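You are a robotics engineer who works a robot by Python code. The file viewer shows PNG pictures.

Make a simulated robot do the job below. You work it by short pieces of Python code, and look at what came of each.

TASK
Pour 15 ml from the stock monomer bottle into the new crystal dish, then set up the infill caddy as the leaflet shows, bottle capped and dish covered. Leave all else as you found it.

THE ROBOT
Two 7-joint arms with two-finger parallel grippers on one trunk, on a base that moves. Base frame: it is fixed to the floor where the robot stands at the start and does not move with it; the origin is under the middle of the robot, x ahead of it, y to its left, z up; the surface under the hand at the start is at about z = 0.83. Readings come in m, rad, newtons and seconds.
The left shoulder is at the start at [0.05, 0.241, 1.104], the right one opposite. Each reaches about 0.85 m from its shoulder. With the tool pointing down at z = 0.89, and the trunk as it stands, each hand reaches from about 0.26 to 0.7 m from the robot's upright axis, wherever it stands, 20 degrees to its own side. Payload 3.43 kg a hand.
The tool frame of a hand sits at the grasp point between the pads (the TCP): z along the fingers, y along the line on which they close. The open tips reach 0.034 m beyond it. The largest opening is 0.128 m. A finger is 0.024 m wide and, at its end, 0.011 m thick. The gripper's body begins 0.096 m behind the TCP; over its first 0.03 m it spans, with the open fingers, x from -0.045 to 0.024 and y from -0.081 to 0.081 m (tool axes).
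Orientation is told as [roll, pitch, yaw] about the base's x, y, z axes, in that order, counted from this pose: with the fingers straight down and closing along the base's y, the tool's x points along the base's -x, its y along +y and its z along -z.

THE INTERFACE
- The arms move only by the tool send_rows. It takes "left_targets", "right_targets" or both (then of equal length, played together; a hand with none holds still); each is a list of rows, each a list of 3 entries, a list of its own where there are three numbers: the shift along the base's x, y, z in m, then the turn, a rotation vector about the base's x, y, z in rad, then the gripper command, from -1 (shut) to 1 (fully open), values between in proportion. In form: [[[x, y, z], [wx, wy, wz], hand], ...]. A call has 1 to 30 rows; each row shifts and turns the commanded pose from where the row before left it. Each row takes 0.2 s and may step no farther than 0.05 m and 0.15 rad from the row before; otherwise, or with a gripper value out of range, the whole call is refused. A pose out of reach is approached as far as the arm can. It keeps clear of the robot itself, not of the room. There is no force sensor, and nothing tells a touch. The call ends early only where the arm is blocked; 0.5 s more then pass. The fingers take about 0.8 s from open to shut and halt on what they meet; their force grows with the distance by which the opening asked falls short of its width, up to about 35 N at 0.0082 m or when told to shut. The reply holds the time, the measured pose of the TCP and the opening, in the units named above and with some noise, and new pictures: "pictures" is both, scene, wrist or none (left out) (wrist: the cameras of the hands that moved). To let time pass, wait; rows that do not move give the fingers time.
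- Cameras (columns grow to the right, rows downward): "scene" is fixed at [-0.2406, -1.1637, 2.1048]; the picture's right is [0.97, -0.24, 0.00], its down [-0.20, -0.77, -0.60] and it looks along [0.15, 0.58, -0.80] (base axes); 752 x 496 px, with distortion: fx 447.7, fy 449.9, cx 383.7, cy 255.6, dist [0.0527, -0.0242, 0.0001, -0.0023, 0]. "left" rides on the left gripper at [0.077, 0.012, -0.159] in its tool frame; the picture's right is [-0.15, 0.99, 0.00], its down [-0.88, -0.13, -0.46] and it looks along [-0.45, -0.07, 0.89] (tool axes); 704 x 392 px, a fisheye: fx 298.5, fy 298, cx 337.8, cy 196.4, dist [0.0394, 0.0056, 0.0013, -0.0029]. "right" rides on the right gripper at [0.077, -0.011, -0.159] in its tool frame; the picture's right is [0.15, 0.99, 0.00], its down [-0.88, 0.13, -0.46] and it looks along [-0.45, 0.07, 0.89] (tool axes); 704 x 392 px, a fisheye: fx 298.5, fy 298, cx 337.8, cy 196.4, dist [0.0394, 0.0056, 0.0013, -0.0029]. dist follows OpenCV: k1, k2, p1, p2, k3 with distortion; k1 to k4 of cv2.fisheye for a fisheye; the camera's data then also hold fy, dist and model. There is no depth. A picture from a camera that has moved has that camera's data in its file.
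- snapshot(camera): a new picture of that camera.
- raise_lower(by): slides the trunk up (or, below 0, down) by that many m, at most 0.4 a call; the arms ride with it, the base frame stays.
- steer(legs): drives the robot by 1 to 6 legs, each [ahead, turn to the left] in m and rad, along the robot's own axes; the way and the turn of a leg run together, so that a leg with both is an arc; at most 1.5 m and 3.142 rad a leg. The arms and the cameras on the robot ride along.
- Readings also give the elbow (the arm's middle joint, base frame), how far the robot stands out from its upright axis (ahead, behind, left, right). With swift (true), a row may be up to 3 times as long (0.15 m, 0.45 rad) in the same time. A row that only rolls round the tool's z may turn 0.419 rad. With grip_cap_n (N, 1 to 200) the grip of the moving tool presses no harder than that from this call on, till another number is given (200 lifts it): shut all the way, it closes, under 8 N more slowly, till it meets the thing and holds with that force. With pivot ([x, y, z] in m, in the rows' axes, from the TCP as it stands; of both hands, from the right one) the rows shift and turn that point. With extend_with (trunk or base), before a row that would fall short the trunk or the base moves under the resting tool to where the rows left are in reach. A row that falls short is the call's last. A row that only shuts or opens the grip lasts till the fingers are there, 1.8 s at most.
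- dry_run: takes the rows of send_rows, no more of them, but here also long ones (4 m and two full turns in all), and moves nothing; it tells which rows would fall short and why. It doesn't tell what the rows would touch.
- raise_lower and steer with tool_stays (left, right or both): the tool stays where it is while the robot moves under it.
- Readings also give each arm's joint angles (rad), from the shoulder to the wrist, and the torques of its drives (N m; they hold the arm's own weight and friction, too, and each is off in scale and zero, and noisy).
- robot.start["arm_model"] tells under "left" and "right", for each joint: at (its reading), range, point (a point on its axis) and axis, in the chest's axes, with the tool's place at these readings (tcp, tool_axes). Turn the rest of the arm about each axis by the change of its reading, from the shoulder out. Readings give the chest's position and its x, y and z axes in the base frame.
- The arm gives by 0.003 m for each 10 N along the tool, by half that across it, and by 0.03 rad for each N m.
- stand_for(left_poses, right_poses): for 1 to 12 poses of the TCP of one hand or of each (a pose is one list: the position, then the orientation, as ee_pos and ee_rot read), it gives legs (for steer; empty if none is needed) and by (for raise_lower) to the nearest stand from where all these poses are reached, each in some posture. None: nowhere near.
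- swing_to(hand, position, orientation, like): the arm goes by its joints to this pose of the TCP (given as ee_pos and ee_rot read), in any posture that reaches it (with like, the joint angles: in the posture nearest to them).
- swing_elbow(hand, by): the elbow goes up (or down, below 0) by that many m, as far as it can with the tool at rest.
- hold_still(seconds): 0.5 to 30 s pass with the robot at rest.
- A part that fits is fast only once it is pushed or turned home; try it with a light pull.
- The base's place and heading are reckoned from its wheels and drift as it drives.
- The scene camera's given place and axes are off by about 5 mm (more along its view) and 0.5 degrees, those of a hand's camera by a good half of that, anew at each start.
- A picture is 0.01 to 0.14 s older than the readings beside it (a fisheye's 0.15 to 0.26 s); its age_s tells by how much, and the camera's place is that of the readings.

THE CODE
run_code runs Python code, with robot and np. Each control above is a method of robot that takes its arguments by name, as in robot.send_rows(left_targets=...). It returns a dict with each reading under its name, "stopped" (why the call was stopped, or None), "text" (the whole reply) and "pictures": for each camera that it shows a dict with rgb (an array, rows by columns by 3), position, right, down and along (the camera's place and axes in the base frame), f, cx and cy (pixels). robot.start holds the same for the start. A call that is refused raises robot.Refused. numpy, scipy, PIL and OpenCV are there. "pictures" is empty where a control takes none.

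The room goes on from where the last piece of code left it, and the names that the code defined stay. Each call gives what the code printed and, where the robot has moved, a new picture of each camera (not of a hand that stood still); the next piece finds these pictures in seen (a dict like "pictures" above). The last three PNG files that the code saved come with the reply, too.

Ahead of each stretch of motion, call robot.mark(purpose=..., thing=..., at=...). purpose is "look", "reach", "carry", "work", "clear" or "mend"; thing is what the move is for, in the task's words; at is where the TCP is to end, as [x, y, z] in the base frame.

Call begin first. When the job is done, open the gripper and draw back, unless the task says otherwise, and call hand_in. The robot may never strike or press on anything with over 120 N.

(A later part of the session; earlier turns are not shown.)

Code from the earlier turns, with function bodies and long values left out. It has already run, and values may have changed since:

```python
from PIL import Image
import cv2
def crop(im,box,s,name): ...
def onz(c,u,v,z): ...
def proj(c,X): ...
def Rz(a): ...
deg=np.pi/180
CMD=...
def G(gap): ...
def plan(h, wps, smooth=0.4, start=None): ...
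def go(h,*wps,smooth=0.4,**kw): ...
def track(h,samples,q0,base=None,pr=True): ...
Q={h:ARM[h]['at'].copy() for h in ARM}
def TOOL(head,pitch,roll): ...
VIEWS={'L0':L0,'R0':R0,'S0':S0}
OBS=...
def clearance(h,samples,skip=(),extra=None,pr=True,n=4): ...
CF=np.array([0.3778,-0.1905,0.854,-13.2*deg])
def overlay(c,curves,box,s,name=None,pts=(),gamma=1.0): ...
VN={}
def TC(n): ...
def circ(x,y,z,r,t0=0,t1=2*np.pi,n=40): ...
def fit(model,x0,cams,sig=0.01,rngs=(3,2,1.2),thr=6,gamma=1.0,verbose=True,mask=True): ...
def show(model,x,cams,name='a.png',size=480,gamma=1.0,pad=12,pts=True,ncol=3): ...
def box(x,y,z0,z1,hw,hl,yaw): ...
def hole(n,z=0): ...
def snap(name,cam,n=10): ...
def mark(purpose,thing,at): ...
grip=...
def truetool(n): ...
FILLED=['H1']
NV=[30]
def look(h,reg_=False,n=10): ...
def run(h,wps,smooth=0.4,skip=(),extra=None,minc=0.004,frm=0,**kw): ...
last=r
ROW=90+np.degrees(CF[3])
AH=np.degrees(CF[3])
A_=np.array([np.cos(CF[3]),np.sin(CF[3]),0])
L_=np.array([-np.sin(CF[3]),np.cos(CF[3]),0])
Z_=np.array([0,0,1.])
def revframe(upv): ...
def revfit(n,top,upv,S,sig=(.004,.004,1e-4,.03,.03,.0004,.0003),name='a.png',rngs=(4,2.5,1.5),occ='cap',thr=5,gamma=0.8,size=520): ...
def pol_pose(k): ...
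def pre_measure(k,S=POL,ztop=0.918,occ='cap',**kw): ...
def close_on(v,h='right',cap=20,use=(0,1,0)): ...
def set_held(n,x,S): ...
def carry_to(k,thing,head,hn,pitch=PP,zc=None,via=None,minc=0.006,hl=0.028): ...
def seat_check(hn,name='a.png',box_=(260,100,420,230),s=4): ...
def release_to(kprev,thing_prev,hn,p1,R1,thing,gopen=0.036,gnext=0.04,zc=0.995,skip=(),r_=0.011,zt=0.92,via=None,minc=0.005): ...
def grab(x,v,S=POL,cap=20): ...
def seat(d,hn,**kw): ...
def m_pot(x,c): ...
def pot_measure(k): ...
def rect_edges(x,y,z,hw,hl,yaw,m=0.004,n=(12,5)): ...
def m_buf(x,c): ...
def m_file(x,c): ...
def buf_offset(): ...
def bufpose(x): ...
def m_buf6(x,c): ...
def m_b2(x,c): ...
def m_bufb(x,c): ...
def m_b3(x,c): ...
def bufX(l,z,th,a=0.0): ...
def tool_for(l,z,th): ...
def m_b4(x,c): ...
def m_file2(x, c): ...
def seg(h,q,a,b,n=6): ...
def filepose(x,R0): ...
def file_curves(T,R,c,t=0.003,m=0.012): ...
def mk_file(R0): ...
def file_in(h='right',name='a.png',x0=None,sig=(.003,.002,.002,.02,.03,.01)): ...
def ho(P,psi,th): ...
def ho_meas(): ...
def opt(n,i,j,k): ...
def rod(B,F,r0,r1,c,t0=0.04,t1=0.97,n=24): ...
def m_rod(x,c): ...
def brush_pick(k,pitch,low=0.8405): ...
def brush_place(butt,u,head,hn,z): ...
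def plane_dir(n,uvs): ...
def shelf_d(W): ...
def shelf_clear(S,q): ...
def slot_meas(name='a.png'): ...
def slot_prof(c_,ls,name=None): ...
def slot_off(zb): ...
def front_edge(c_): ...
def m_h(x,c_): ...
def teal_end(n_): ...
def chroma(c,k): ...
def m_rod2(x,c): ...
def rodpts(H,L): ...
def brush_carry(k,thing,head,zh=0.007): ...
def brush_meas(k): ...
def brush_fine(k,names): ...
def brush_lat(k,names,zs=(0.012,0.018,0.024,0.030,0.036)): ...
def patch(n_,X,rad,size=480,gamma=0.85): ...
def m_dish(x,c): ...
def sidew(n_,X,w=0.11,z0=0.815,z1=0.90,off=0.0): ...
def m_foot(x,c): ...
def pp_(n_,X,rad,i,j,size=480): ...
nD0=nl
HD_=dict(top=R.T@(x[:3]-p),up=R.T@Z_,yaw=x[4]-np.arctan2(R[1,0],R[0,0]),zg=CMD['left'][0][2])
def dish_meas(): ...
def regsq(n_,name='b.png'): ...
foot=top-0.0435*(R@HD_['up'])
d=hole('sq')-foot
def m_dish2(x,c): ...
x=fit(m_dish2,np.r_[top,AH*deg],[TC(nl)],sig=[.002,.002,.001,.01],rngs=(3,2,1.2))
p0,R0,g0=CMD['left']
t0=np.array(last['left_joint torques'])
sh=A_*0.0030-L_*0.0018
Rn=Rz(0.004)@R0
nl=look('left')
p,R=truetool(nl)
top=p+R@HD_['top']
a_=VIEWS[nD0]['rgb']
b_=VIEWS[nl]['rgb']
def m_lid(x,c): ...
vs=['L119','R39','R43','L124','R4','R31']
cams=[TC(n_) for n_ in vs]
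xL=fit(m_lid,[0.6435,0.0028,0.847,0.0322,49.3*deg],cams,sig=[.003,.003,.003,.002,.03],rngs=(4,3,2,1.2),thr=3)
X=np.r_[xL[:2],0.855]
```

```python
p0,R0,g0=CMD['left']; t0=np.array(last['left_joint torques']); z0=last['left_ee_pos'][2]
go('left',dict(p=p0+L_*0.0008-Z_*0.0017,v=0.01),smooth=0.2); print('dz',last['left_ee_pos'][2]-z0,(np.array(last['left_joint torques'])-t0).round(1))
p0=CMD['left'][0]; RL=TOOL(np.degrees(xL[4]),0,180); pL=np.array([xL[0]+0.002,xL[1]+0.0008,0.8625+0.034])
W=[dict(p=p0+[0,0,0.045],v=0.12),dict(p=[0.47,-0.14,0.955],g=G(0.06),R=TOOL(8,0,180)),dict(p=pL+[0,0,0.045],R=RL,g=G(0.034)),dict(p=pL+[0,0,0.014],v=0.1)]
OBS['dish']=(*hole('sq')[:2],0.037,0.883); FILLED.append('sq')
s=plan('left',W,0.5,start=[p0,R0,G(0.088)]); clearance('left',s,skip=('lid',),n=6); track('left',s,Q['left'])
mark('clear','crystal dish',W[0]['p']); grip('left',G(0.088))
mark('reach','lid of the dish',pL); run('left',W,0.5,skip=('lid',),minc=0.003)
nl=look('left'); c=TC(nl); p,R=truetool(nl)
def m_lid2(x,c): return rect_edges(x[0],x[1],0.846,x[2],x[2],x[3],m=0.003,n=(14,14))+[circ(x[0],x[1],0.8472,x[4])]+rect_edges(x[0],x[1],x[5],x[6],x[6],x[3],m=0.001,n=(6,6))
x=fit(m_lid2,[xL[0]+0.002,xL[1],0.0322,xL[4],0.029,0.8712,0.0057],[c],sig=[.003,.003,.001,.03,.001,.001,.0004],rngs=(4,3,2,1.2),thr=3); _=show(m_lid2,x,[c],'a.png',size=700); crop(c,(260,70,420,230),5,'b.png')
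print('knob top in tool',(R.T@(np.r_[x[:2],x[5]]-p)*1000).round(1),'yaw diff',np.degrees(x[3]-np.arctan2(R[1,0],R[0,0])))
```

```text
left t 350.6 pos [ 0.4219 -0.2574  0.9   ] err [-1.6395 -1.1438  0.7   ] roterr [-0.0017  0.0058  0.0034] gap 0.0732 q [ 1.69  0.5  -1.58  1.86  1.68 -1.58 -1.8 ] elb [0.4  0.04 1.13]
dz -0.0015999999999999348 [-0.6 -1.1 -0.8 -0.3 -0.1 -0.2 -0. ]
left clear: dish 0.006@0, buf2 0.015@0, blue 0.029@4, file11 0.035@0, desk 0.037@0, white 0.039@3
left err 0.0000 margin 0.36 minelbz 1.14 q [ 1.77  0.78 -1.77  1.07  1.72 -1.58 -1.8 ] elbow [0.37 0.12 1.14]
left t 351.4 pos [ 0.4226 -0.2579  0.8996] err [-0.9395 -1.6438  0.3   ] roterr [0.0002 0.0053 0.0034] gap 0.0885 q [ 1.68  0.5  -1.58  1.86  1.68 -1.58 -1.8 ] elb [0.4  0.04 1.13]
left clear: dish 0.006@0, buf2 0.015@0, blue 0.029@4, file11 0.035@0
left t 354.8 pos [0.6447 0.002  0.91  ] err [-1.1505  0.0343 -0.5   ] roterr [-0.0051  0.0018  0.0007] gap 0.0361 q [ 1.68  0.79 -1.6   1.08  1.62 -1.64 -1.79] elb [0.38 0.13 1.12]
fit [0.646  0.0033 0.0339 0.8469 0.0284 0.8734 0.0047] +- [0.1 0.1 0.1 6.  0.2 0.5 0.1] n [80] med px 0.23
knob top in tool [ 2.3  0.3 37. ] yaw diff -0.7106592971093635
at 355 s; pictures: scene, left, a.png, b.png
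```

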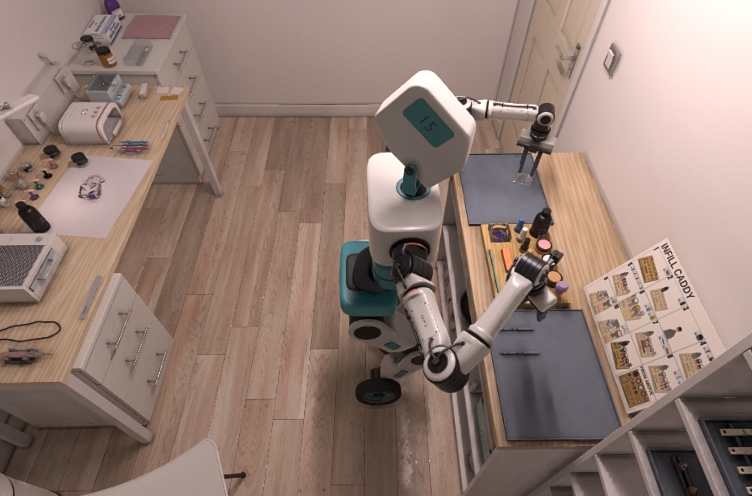

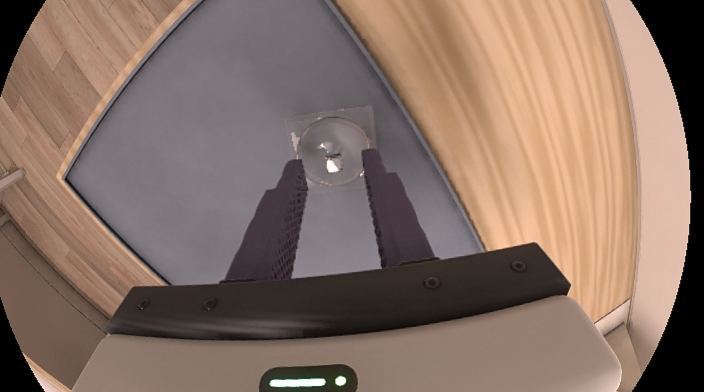

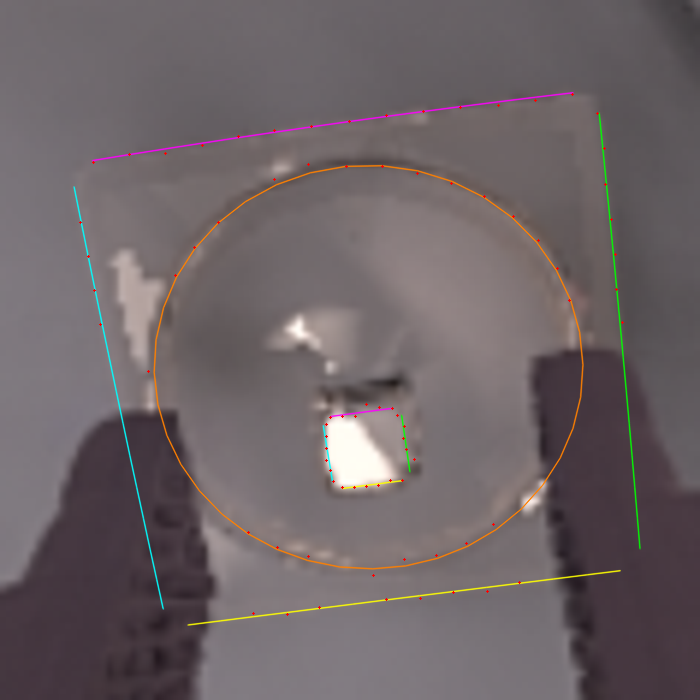

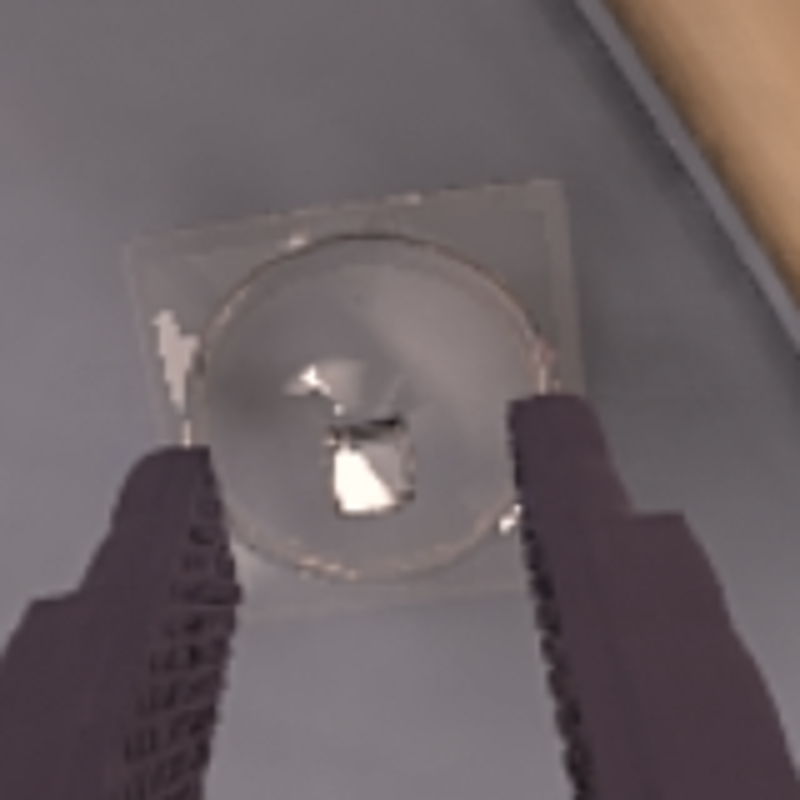

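```python
xl0=x.copy(); p0,R0,g0=CMD['left']; sh=R@[0.0018,0.0003,0]; sh[2]=0
go('left',dict(p=p0+sh-Z_*0.0132,R=Rz(-0.008)@R0,g=G(0.026),v=0.04),smooth=0.25)
grip('left',-1,grip_cap_n=14)
nl=look('left'); c=TC(nl); p,R=truetool(nl); nLid0=nl
def m_lid3(x,c): return rect_edges(x[0],x[1],x[2],0.0339,0.0339,x[3],m=0.003,n=(14,14))+[circ(x[0],x[1],x[2]+0.0012,0.0284)]
x=fit(m_lid3,[xl0[0],xl0[1],0.846,xl0[3]],[c],sig=[.003,.003,1e-5,.03],rngs=(4,3,2,1.2),thr=3); _=show(m_lid3,x,[c],'a.png',size=700)
HLd=dict(c=R.T@(x[:3]-p),up=R.T@Z_,yaw=x[3]-np.arctan2(R[1,0],R[0,0]),zg=CMD['left'][0][2]); print(HLd,last['left_finger_gap'])
```

```text
left t 356.3 pos [0.6468 0.003  0.8971] err [-0.4531 -0.1331 -0.2   ] roterr [-0.0051  0.0018 -0.0003] gap 0.0308 q [ 1.65  0.79 -1.6   1.08  1.61 -1.62 -1.8 ] elb [0.37 0.13 1.12]
left t 358.1 pos [0.6468 0.003  0.8971] err [-0.4531 -0.1331 -0.2   ] roterr [-0.0051  0.0018 -0.0003] gap 0.0111 q [ 1.65  0.79 -1.6   1.08  1.61 -1.62 -1.8 ] elb [0.37 0.13 1.12]
fit [0.6467 0.0034 0.846  0.8487] +- [0.1 0.1 0.  6.6] n [49] med px 0.30
{'c': array([0.0009, 0.0003, 0.0495]), 'up': array([-0.0063,  0.0017, -1.    ]), 'yaw': np.float64(-0.001787745316451983), 'zg': np.float64(0.8973000000000001)} 0.0111
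at 358 s; pictures: scene, left, a.png
```

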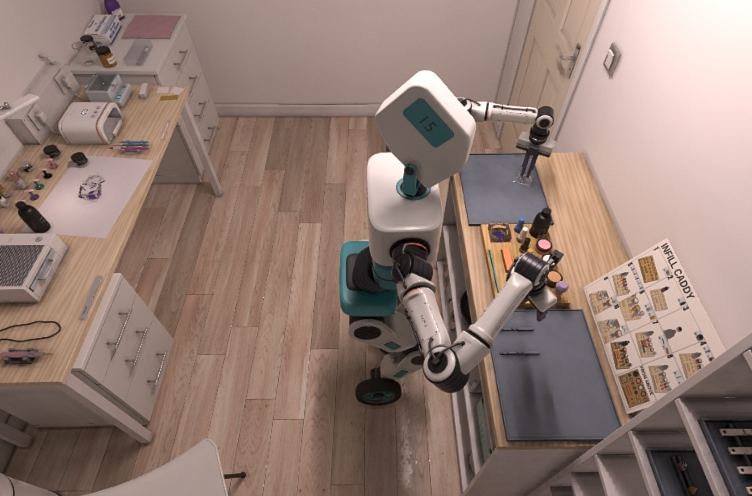

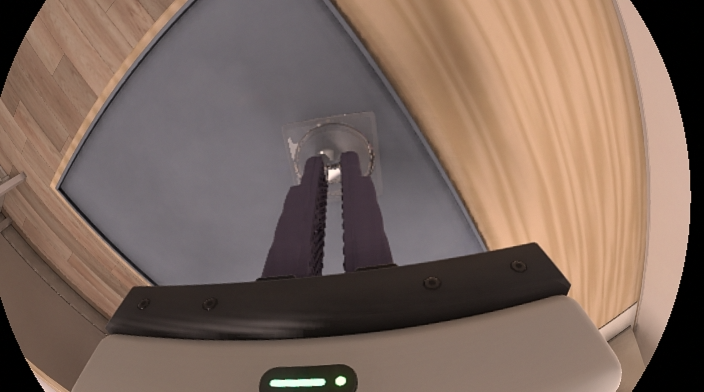

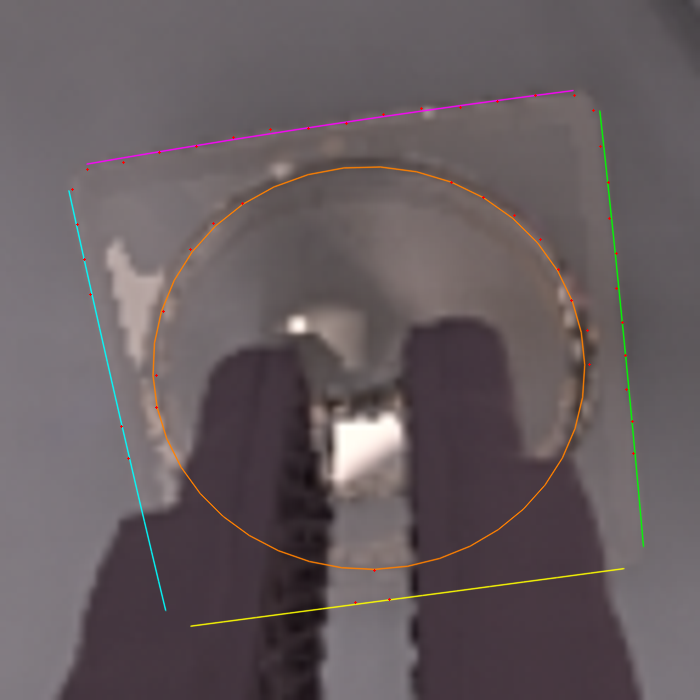

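```python
del OBS['lid']; p0,R0,g0=CMD['left']; Rq=TOOL(ROW+0.1,0,180); DT=np.r_[hole('sq')[:2]-0.0008*L_[:2],0.8797]
ph=np.r_[(DT-Rq@HLd['c'])[:2]+[0.002,-0.001],0.9475]; mark('carry','lid of the dish',ph-[0,0,0.014])
go('left',dict(p=p0+[0,0,0.012],v=0.04),smooth=0.3)
nl=look('left'); a_=VIEWS[nLid0]['rgb'];b_=VIEWS[nl]['rgb']; Image.fromarray(np.hstack([cv2.resize(im[100:215,272:395].astype(np.uint8),None,fx=4,fy=4,interpolation=cv2.INTER_CUBIC) for im in (a_,b_,np.clip(128+2*(b_.astype(float)-a_),0,255))])).save('a.png'); print(last['left_finger_gap'])
```

```text
left t 359.0 pos [0.6473 0.0023 0.9086] err [ 0.0469 -0.8331 -0.7   ] roterr [-0.0051  0.0018 -0.0003] gap 0.011 q [ 1.67  0.79 -1.6   1.07  1.61 -1.64 -1.8 ] elb [0.37 0.12 1.12]
0.011
at 359 s; pictures: scene, left, a.png
```

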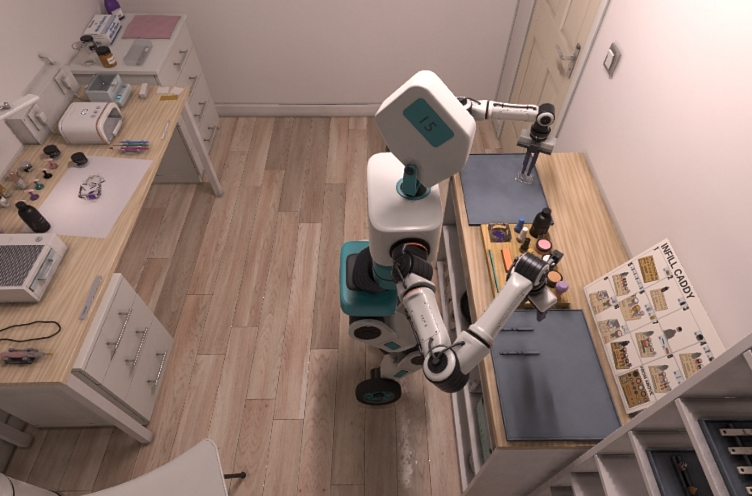

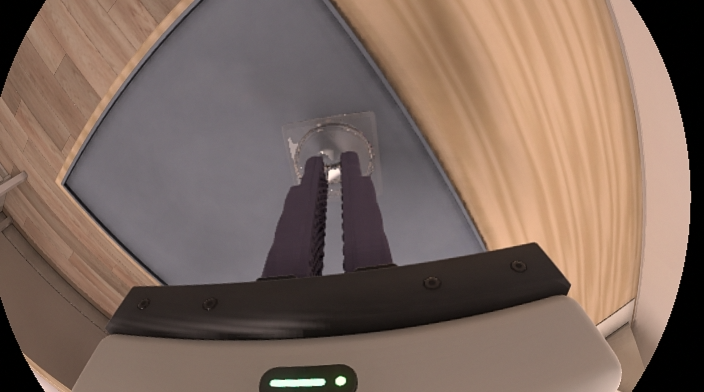

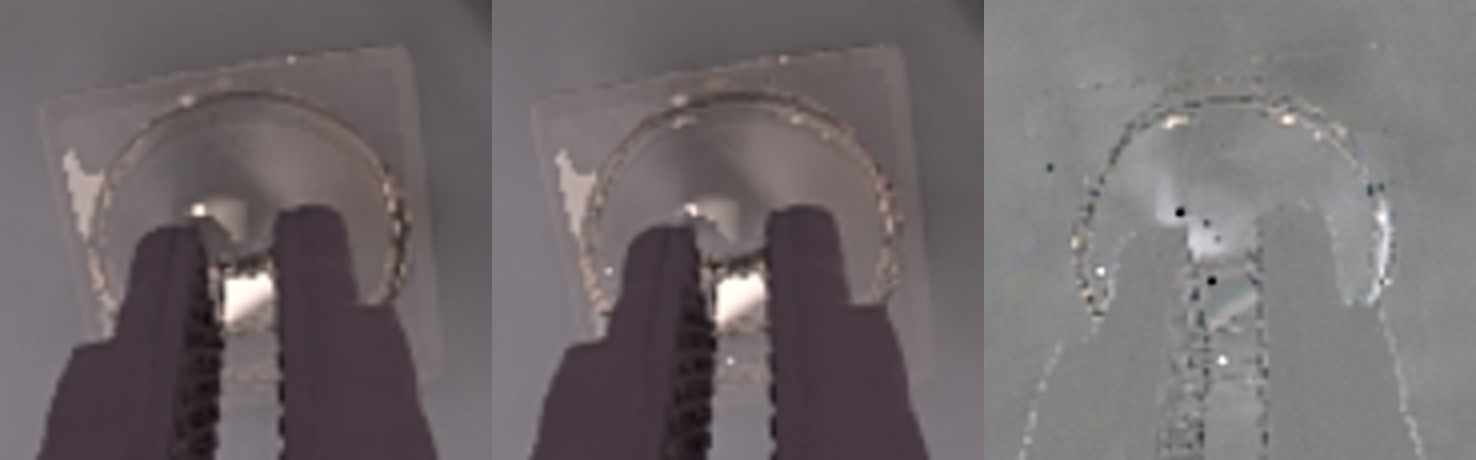

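```python
lp=np.array([HLd['c']+[a,b_,z] for a in(-.034,0,.034) for b_ in(-.034,0,.034) for z in(0,0.003)]+[HLd['c']+[0.028*np.cos(t),0.028*np.sin(t),0.009] for t in np.linspace(0,6.28,10)])
p1=CMD['left'][0]
W=[dict(p=np.r_[p1[:2]+[-0.04,-0.02],0.945],v=0.13),dict(p=ph+L_*0.07+[0,0,0.008],R=Rq,v=0.17),dict(p=ph+[0,0,0.004],v=0.1),dict(p=ph,v=0.05)]
run('left',W,0.6,extra=lp,frm=2,minc=0.004)
def reg_caps(n_,name=None):
    VN.pop(n_,None); c_=TC(n_)
    def m(x,c):
        o=A_*x[0]+L_*x[1]; return [circ(*(hole(k)+o)[:2],0.9174+x[2],0.0088,n=20) for k in('s1','s2','s3')]+[hole('sq')+o+L_*0.0499+A_*np.linspace(-0.05,0.07,30)[:,None]]
    x=fit(m,[0,0,0],[c_],sig=[.004,.004,.0007],rngs=(6,4,2,1.2)); VN[n_]=np.r_[-(A_*x[0]+L_*x[1]),0,0,0]
    if name: show(m,x,[c_],name,size=700)
def lid_meas():
    nl=look('left'); reg_caps(nl,'b.png'); nr=look('right',True); snap('S10','scene',10); p,R=truetool(nl); C=p+R@HLd['c']; yw=np.arctan2(R[1,0],R[0,0])+HLd['yaw']; d=DT-C
    print('dish-lid mm a %.1f l %.1f z %.1f'%(d@A_*1e3,d@L_*1e3,d[2]*1e3),'yaw diff %.2f'%(ROW-np.degrees(yw)),'lean',(R@HLd['up']).round(4)); ims=[]
    for n_,hw,sz in((nl,72,700),('S10',22,700)):
        c_=TC(n_); uv=proj(c_,DT)[0]; bx=(int(uv[0])-hw,int(uv[1])-hw,int(uv[0])+hw,int(uv[1])+hw)
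        ims.append(np.vstack([cv2.resize(overlay(c_,cv_,bx,sz/(2*hw)),(sz,sz)) for cv_ in ([],[box(*C[:2],C[2],C[2],0.0339,0.0339,yw)[0],box(*DT[:2],DT[2],DT[2],0.036,0.036,CF[3])[0],box(*DT[:2],DT[2]-0.011,DT[2]-0.011,0.037,0.037,CF[3])[0]])]))
    Image.fromarray(np.hstack(ims)).save('a.png'); return d,nl
d,nl=lid_meas()
```

```text
left clear: dish 0.006@14, blue 0.024@9, white 0.027@12, desk 0.039@0
left t 362.9 pos [ 0.4209 -0.2559  0.9487] err [-1.3468  1.3193  1.2   ] roterr [-0.0046 -0.002   0.0006] gap 0.0002 q [ 1.8   0.49 -1.57  1.85  1.8  -1.61 -0.24] elb [0.4  0.04 1.16]
fit [ 0.0035 -0.0006  0.    ] +- [0.2 0.1 0.3] n [88] med px 0.26
R131 reg 0 [0. 0. 0. 0. 0. 0.] med px nan
dish-lid mm a 2.4 l 2.1 z -17.0 yaw diff -0.01 lean [-0.0017 -0.0019  1.    ]
at 363 s; pictures: scene, left, b.png, a.png
```

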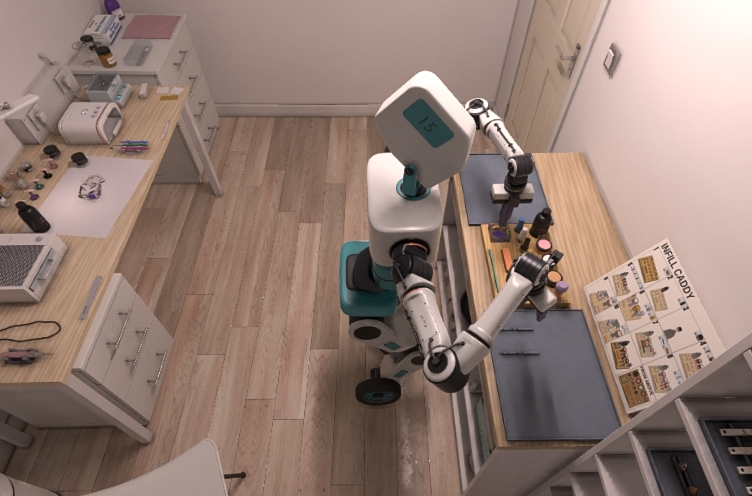

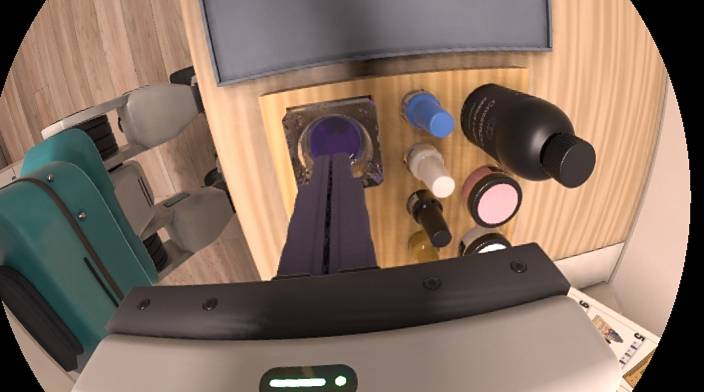

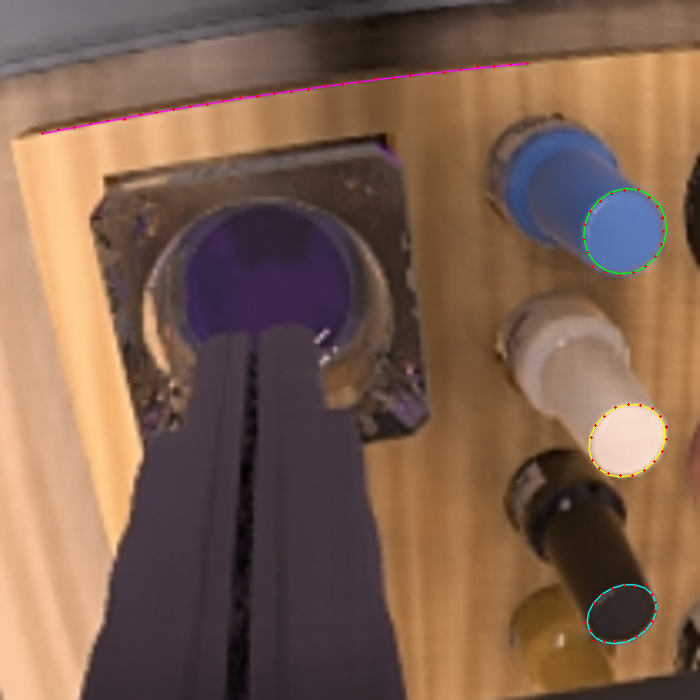

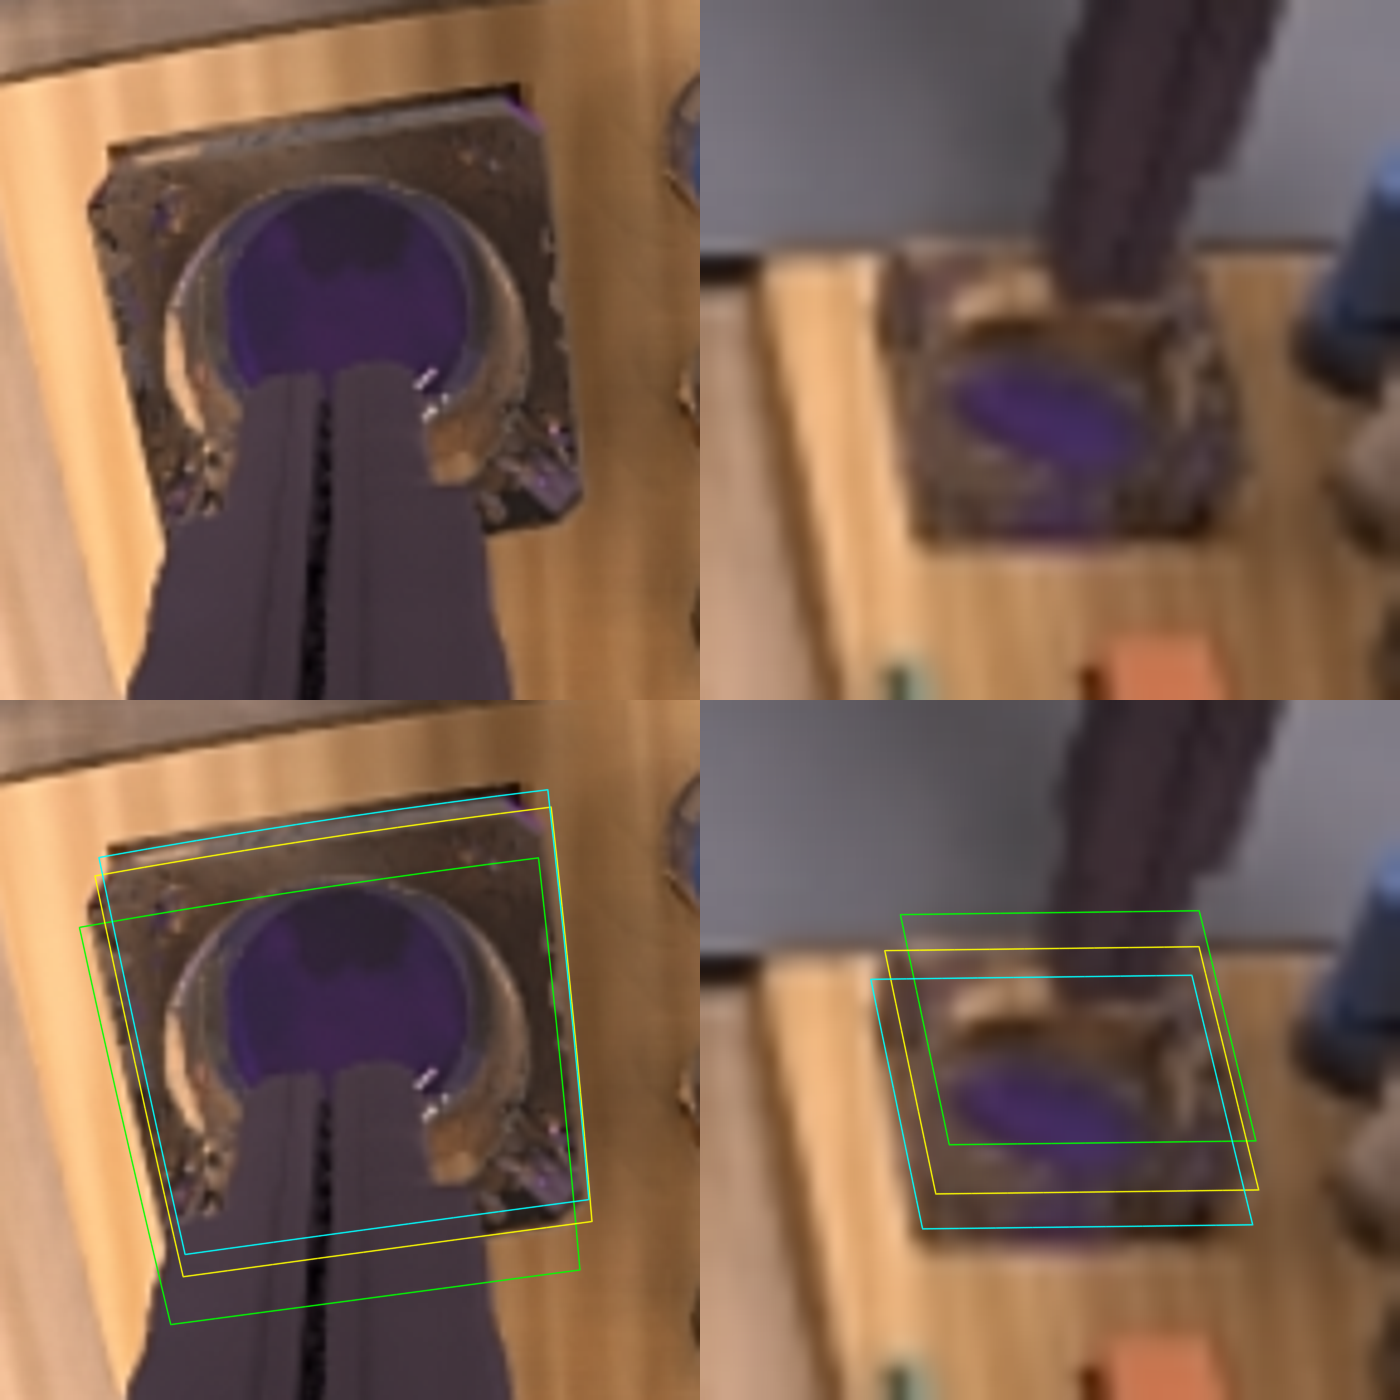

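```python
snap('S11','scene',20)
Image.fromarray(np.hstack([cv2.resize((255*(VIEWS[n_]['rgb'][135:255,440:600]/255.)**0.8).astype(np.uint8),None,fx=5,fy=5,interpolation=cv2.INTER_CUBIC) for n_ in ('S11','S7')])).save('a.png')
Image.fromarray(VIEWS[nl]['rgb'].astype(np.uint8)).resize((1408,784),Image.LANCZOS).save('b.png')
Image.fromarray(VIEWS['R131']['rgb'].astype(np.uint8)).resize((1408,784),Image.LANCZOS).save('c.png')
print(last['text'])
```

```text
t: 362.9
left_ee_pos: [0.4209, -0.2559, 0.9487]
left_ee_rot: [0.003, -0.004, -1.806]
left_finger_gap: 0.0002
left_joint angles: [1.805, 0.494, -1.573, 1.848, 1.798, -1.614, -0.239]
left_joint torques: [12.07, -0.26, 6.04, -1.55, 0.14, 0.05, 0.08]
left_elbow: [0.4009, 0.0447, 1.1646]
right_ee_pos: [0.3061, -0.6485, 1.051]
right_ee_rot: [0.0, 0.347, -2.88]
right_finger_gap: 0.0597
right_joint angles: [2.445, 1.407, -1.871, 2.126, -1.241, 1.637, 0.293]
right_joint torques: [4.18, -6.04, 3.79, -2.93, 0.0, -0.36, -0.04]
right_elbow: [-0.0093, -0.8038, 1.148]
left joints allow a turn about the tool's z of: [2.793, -3.316]
trunk travel left (down, up): [-0.271, 0.13]
robot x, y, heading: [0.0031, -0.2527, -0.208]
stands out: [0.473, 0.28, 0.425, 0.608]
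chest position: [0.0059, -0.253, 1.0975]
chest axes: [[0.9785, -0.2065, 0.0], [0.2065, 0.9785, 0.0], [0.0, 0.0, 1.0]]
at 363 s; pictures: a.png, b.png, c.png
```

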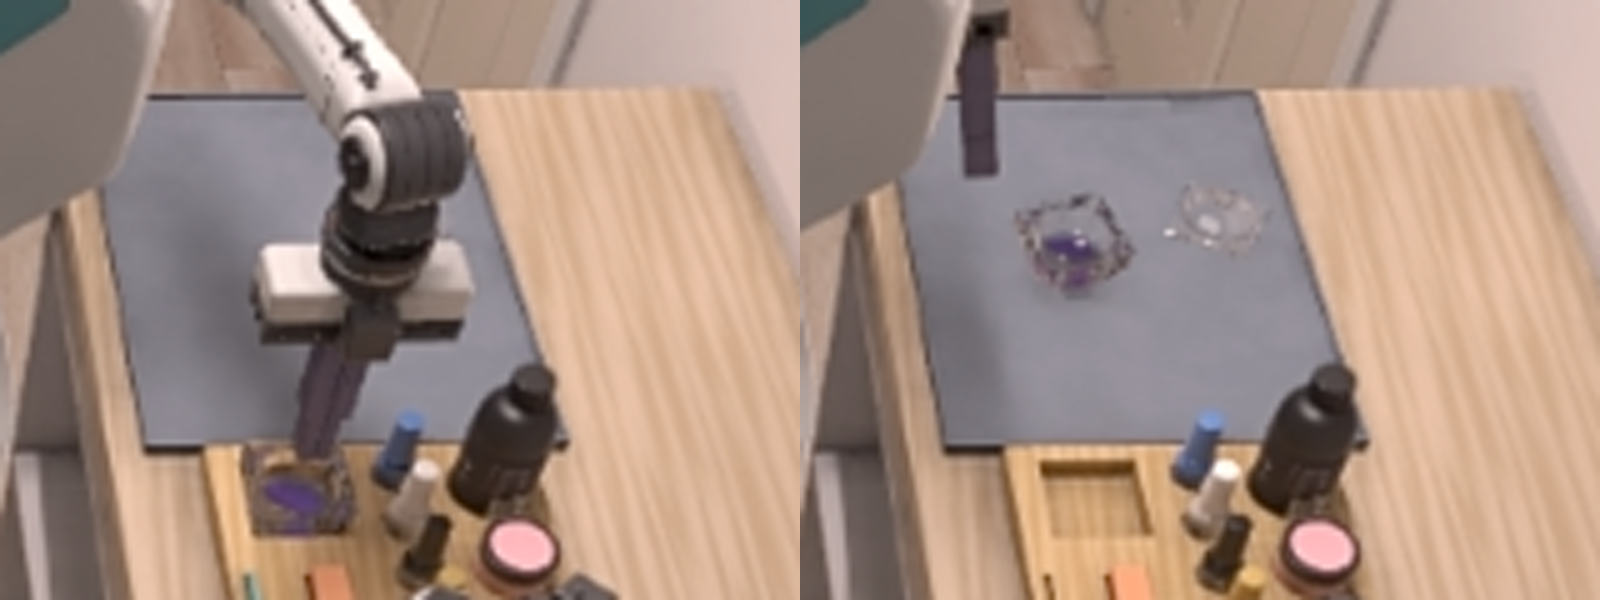

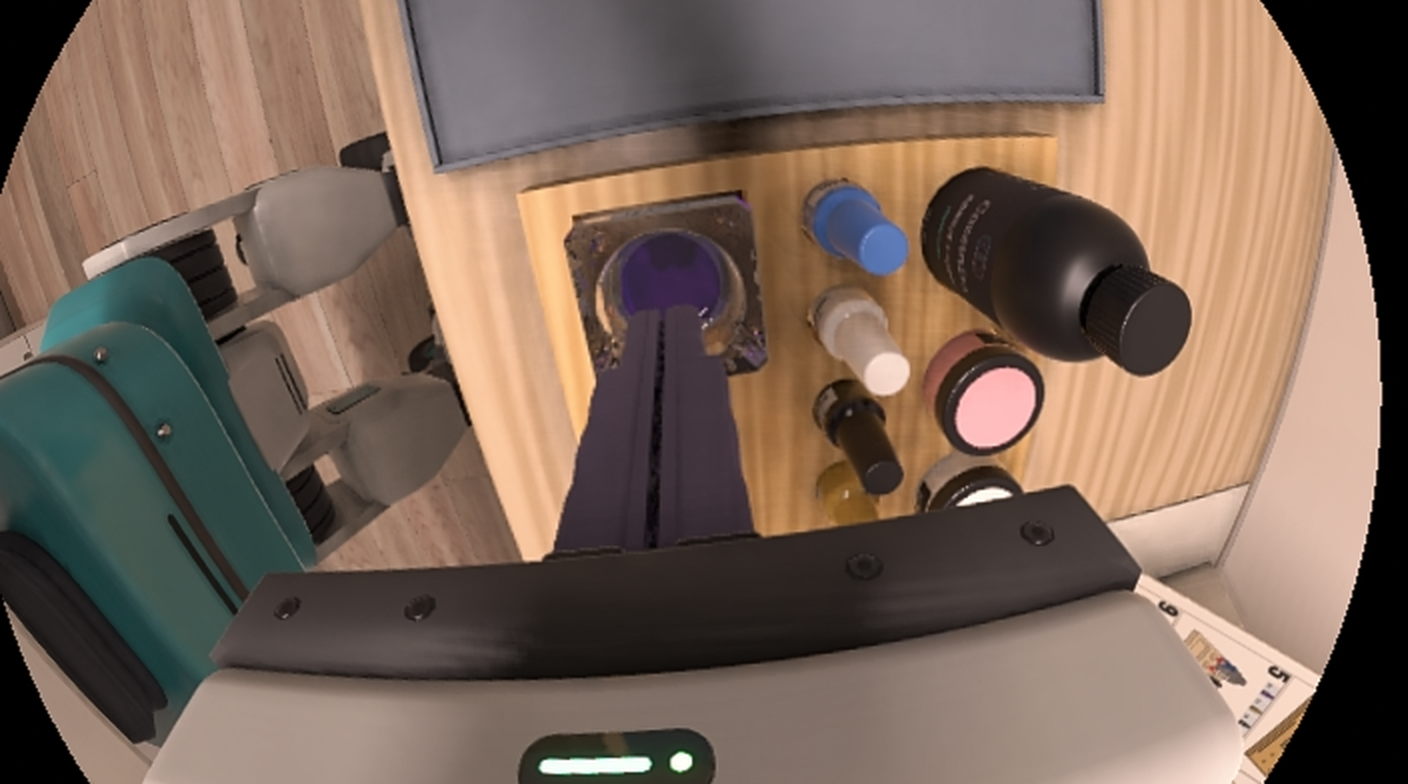

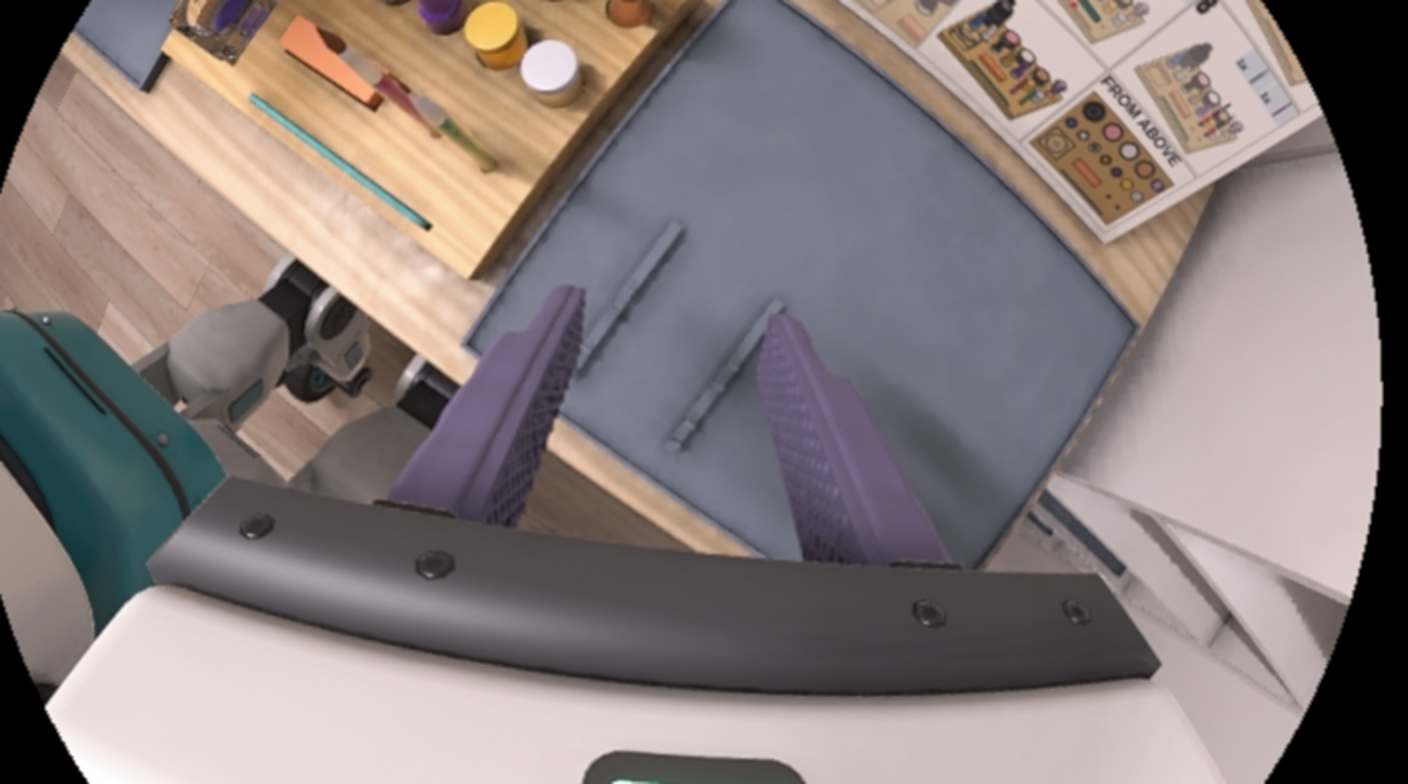

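```python
p0,R0,g0=CMD['left']; Rv_=TOOL(50,10,180); pv=np.array([0.585,-0.055,0.985])
mark('mend','lid of the dish',pv)
run('left',[dict(p=p0+L_*0.06+[0,0,0.03],v=0.18),dict(p=pv,R=Rv_,g=G(0.04))],0.5)
nl=look('left'); snap('S12','scene',20)
Image.fromarray(VIEWS[nl]['rgb'].astype(np.uint8)).resize((1408,784),Image.LANCZOS).save('b.png')
Image.fromarray(cv2.resize((255*(VIEWS['S12']['rgb'][135:255,440:600]/255.)**0.8).astype(np.uint8),None,fx=5,fy=5,interpolation=cv2.INTER_CUBIC)).save('a.png')
```

```text
left clear: dish 0.033@0, blue 0.049@2, white 0.052@0, bottle 0.077@0
left t 366.0 pos [ 0.5841 -0.0551  0.9849] err [-0.9 -0.1 -0.1] roterr [-0.0024 -0.0005 -0.0004] gap 0.0398 q [ 1.85  0.82 -1.62  1.51  1.58 -1.78 -1.39] elb [0.36 0.14 1.17]
at 366 s; pictures: scene, left, b.png, a.png
```

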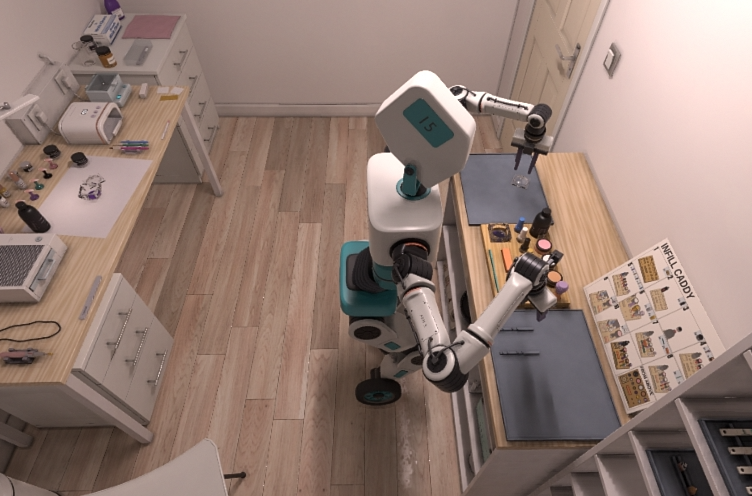

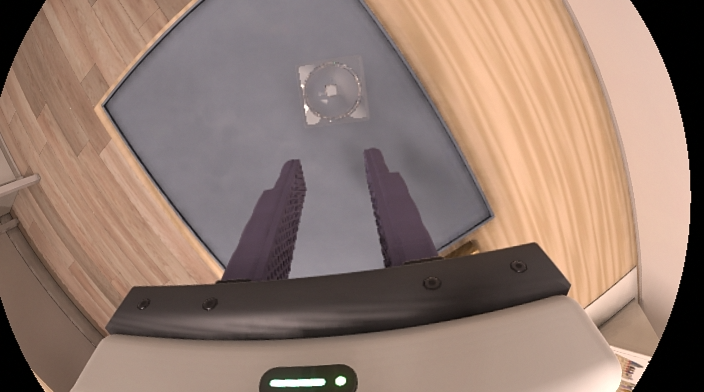

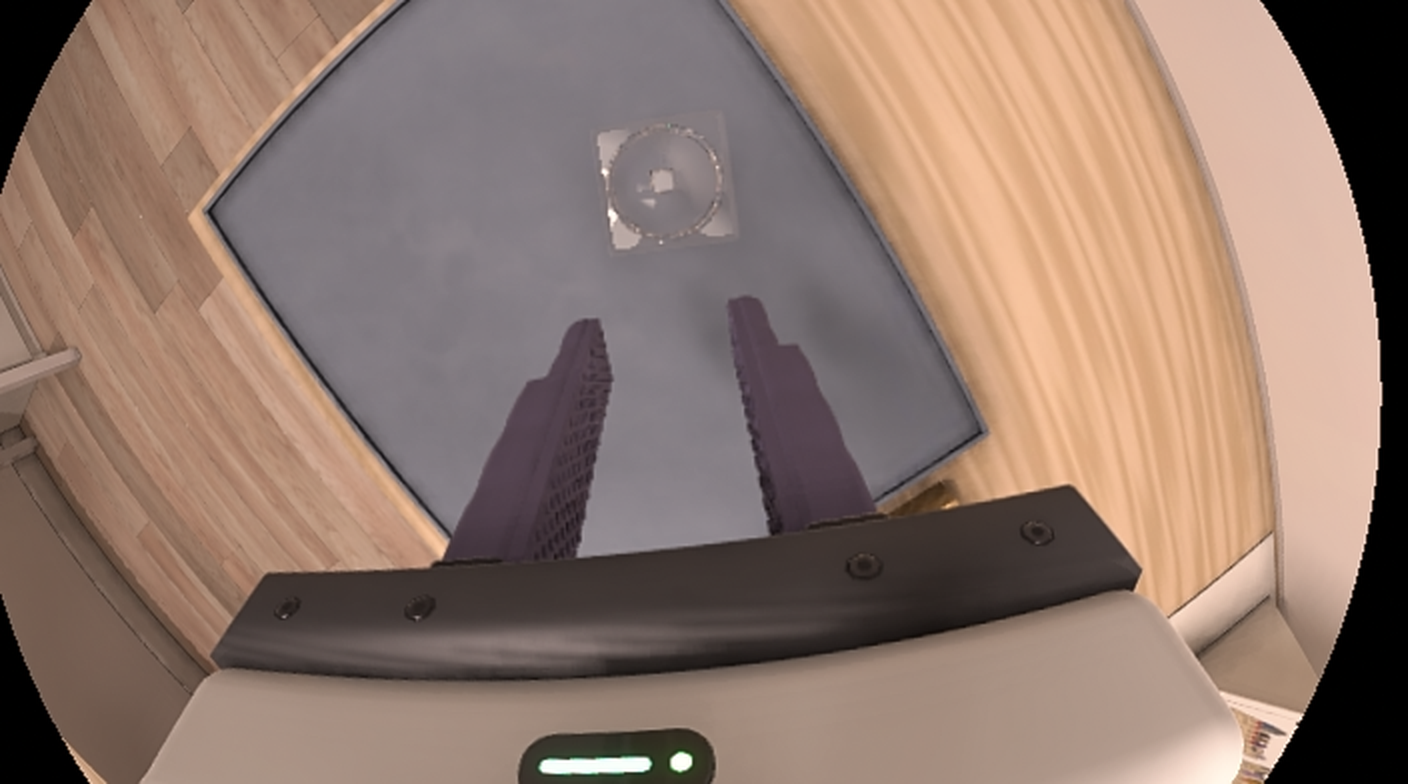

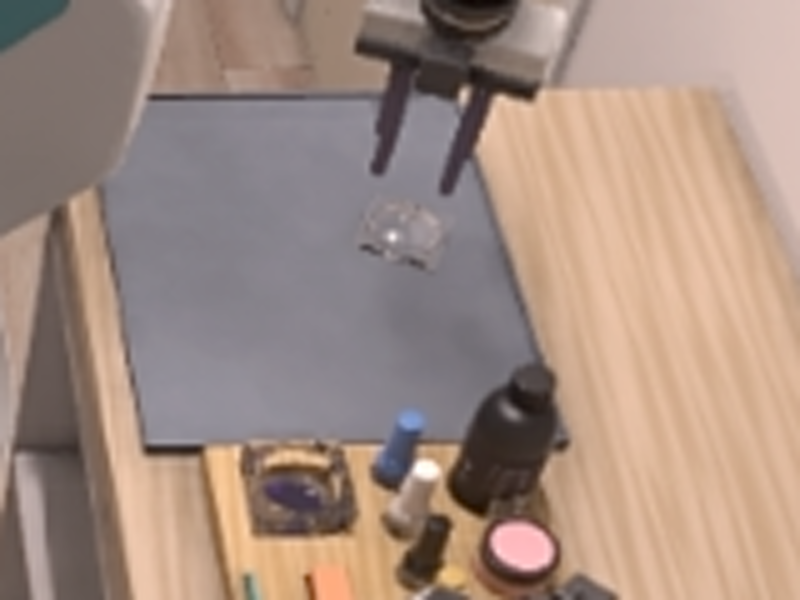

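```python
c=TC(nl); X0=onz(c,332.5,91,0.846); print(X0)
x=fit(m_lid3,[X0[0],X0[1],0.846,50*deg],[c],sig=[.004,.004,1e-5,.06],rngs=(5,4,3,2,1.2),thr=3); _=show(m_lid3,x,[c],'b.png',size=500)
RL=TOOL(np.degrees(x[3]),0,180); pL=np.array([x[0],x[1],0.8915]); xl1=x.copy()
mark('mend','lid of the dish',pL)
run('left',[dict(p=pL+[0,0,0.05],R=RL,g=G(0.022),v=0.12),dict(p=pL+[0,0,0.018],v=0.07)],0.4)
nl=look('left'); c=TC(nl); p,R=truetool(nl)
x=fit(m_lid3,xl1,[c],sig=[.003,.003,1e-5,.03],rngs=(4,3,2,1.2),thr=3); _=show(m_lid3,x,[c],'a.png',size=600); v=R.T@(x[:3]-p)
print('lid centre in tool',(v*1000).round(1),'yaw diff',np.degrees(x[3]-np.arctan2(R[1,0],R[0,0])),p[2],CMD['left'][0][2])
```

```text
[ 0.6281 -0.0086  0.846 ]
fit [ 0.6276 -0.0083  0.846   0.8543] +- [0.1 0.1 0.  5.6] n [77] med px 0.30
left clear: desk 0.042@7, bottle 0.146@0, blue 0.198@0, dish 0.229@0
left t 368.2 pos [ 0.6265 -0.0096  0.9106] err [-1.1005 -1.3299  1.1   ] roterr [-0.0072  0.0009 -0.0017] gap 0.0225 q [ 1.68  0.84 -1.62  1.21  1.63 -1.63 -1.71] elb [0.36 0.14 1.13]
fit [ 0.6282 -0.0073  0.846   0.8568] +- [0.1 0.1 0.  6.3] n [60] med px 0.29
lid centre in tool [ 2.7  0.3 63.4] yaw diff 0.22389111317364832 0.9093802969818647 0.9095
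at 368 s; pictures: scene, left, b.png, a.png
```

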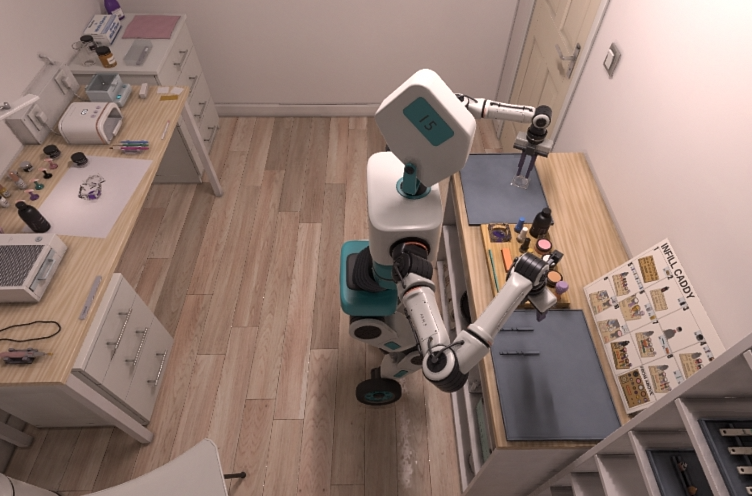

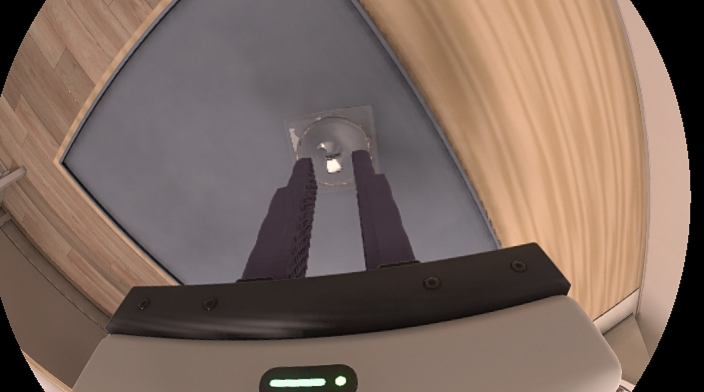

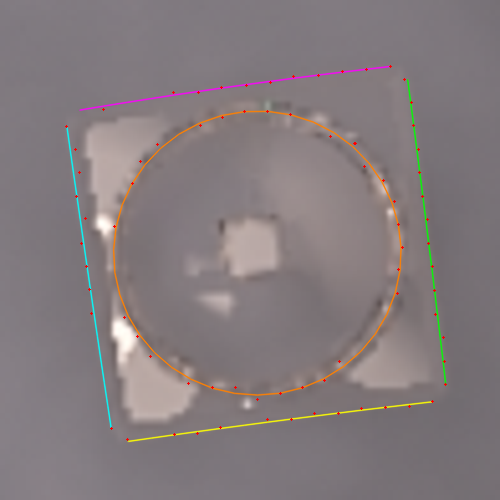

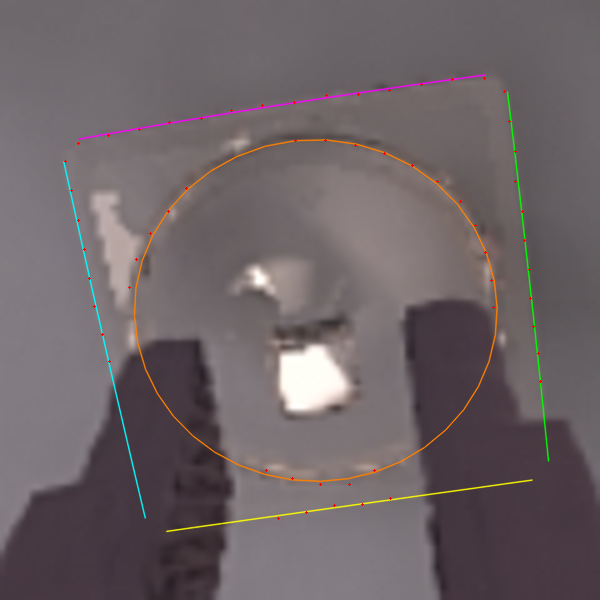

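```python
nl=look('left'); c_=TC(nl)
x=fit(m_lid3,x,[c_],sig=[.004,.004,.0005,.05]); p,R=truetool(nl); v=R.T@(x[:3]-p); print(v, p)
show(m_lid3,x,[c_],'a.png',size=900,pad=30)
Image.fromarray(np.clip(VIEWS[nl]['rgb'],0,255).astype(np.uint8)).resize((1408,784),Image.BICUBIC).save('b.png')
print({k:last[k] for k in last if 'left' in k})
```

```text
fit [ 0.6282 -0.0074  0.8458  0.8599] +- [0.1 0.1 0.4 6.5] n [55] med px 0.28
[0.0026 0.0003 0.0636] [ 0.6263 -0.0089  0.9094]
{'left_ee_pos': [0.6265, -0.0096, 0.9106], 'left_ee_rot': [0.004, -0.006, -2.289], 'left_finger_gap': 0.0225, 'left_joint angles': [1.681, 0.838, -1.616, 1.21, 1.632, -1.628, -1.71], 'left_joint torques': [14.09, -1.22, 5.6, -0.71, 0.12, -0.03, 0.12], 'left_elbow': [0.3622, 0.1389, 1.1282], "left joints allow a turn about the tool's z of": [1.222, -4.712], 'trunk travel left (down, up)': [-0.271, 0.13]}
at 368 s; pictures: a.png, b.png
```

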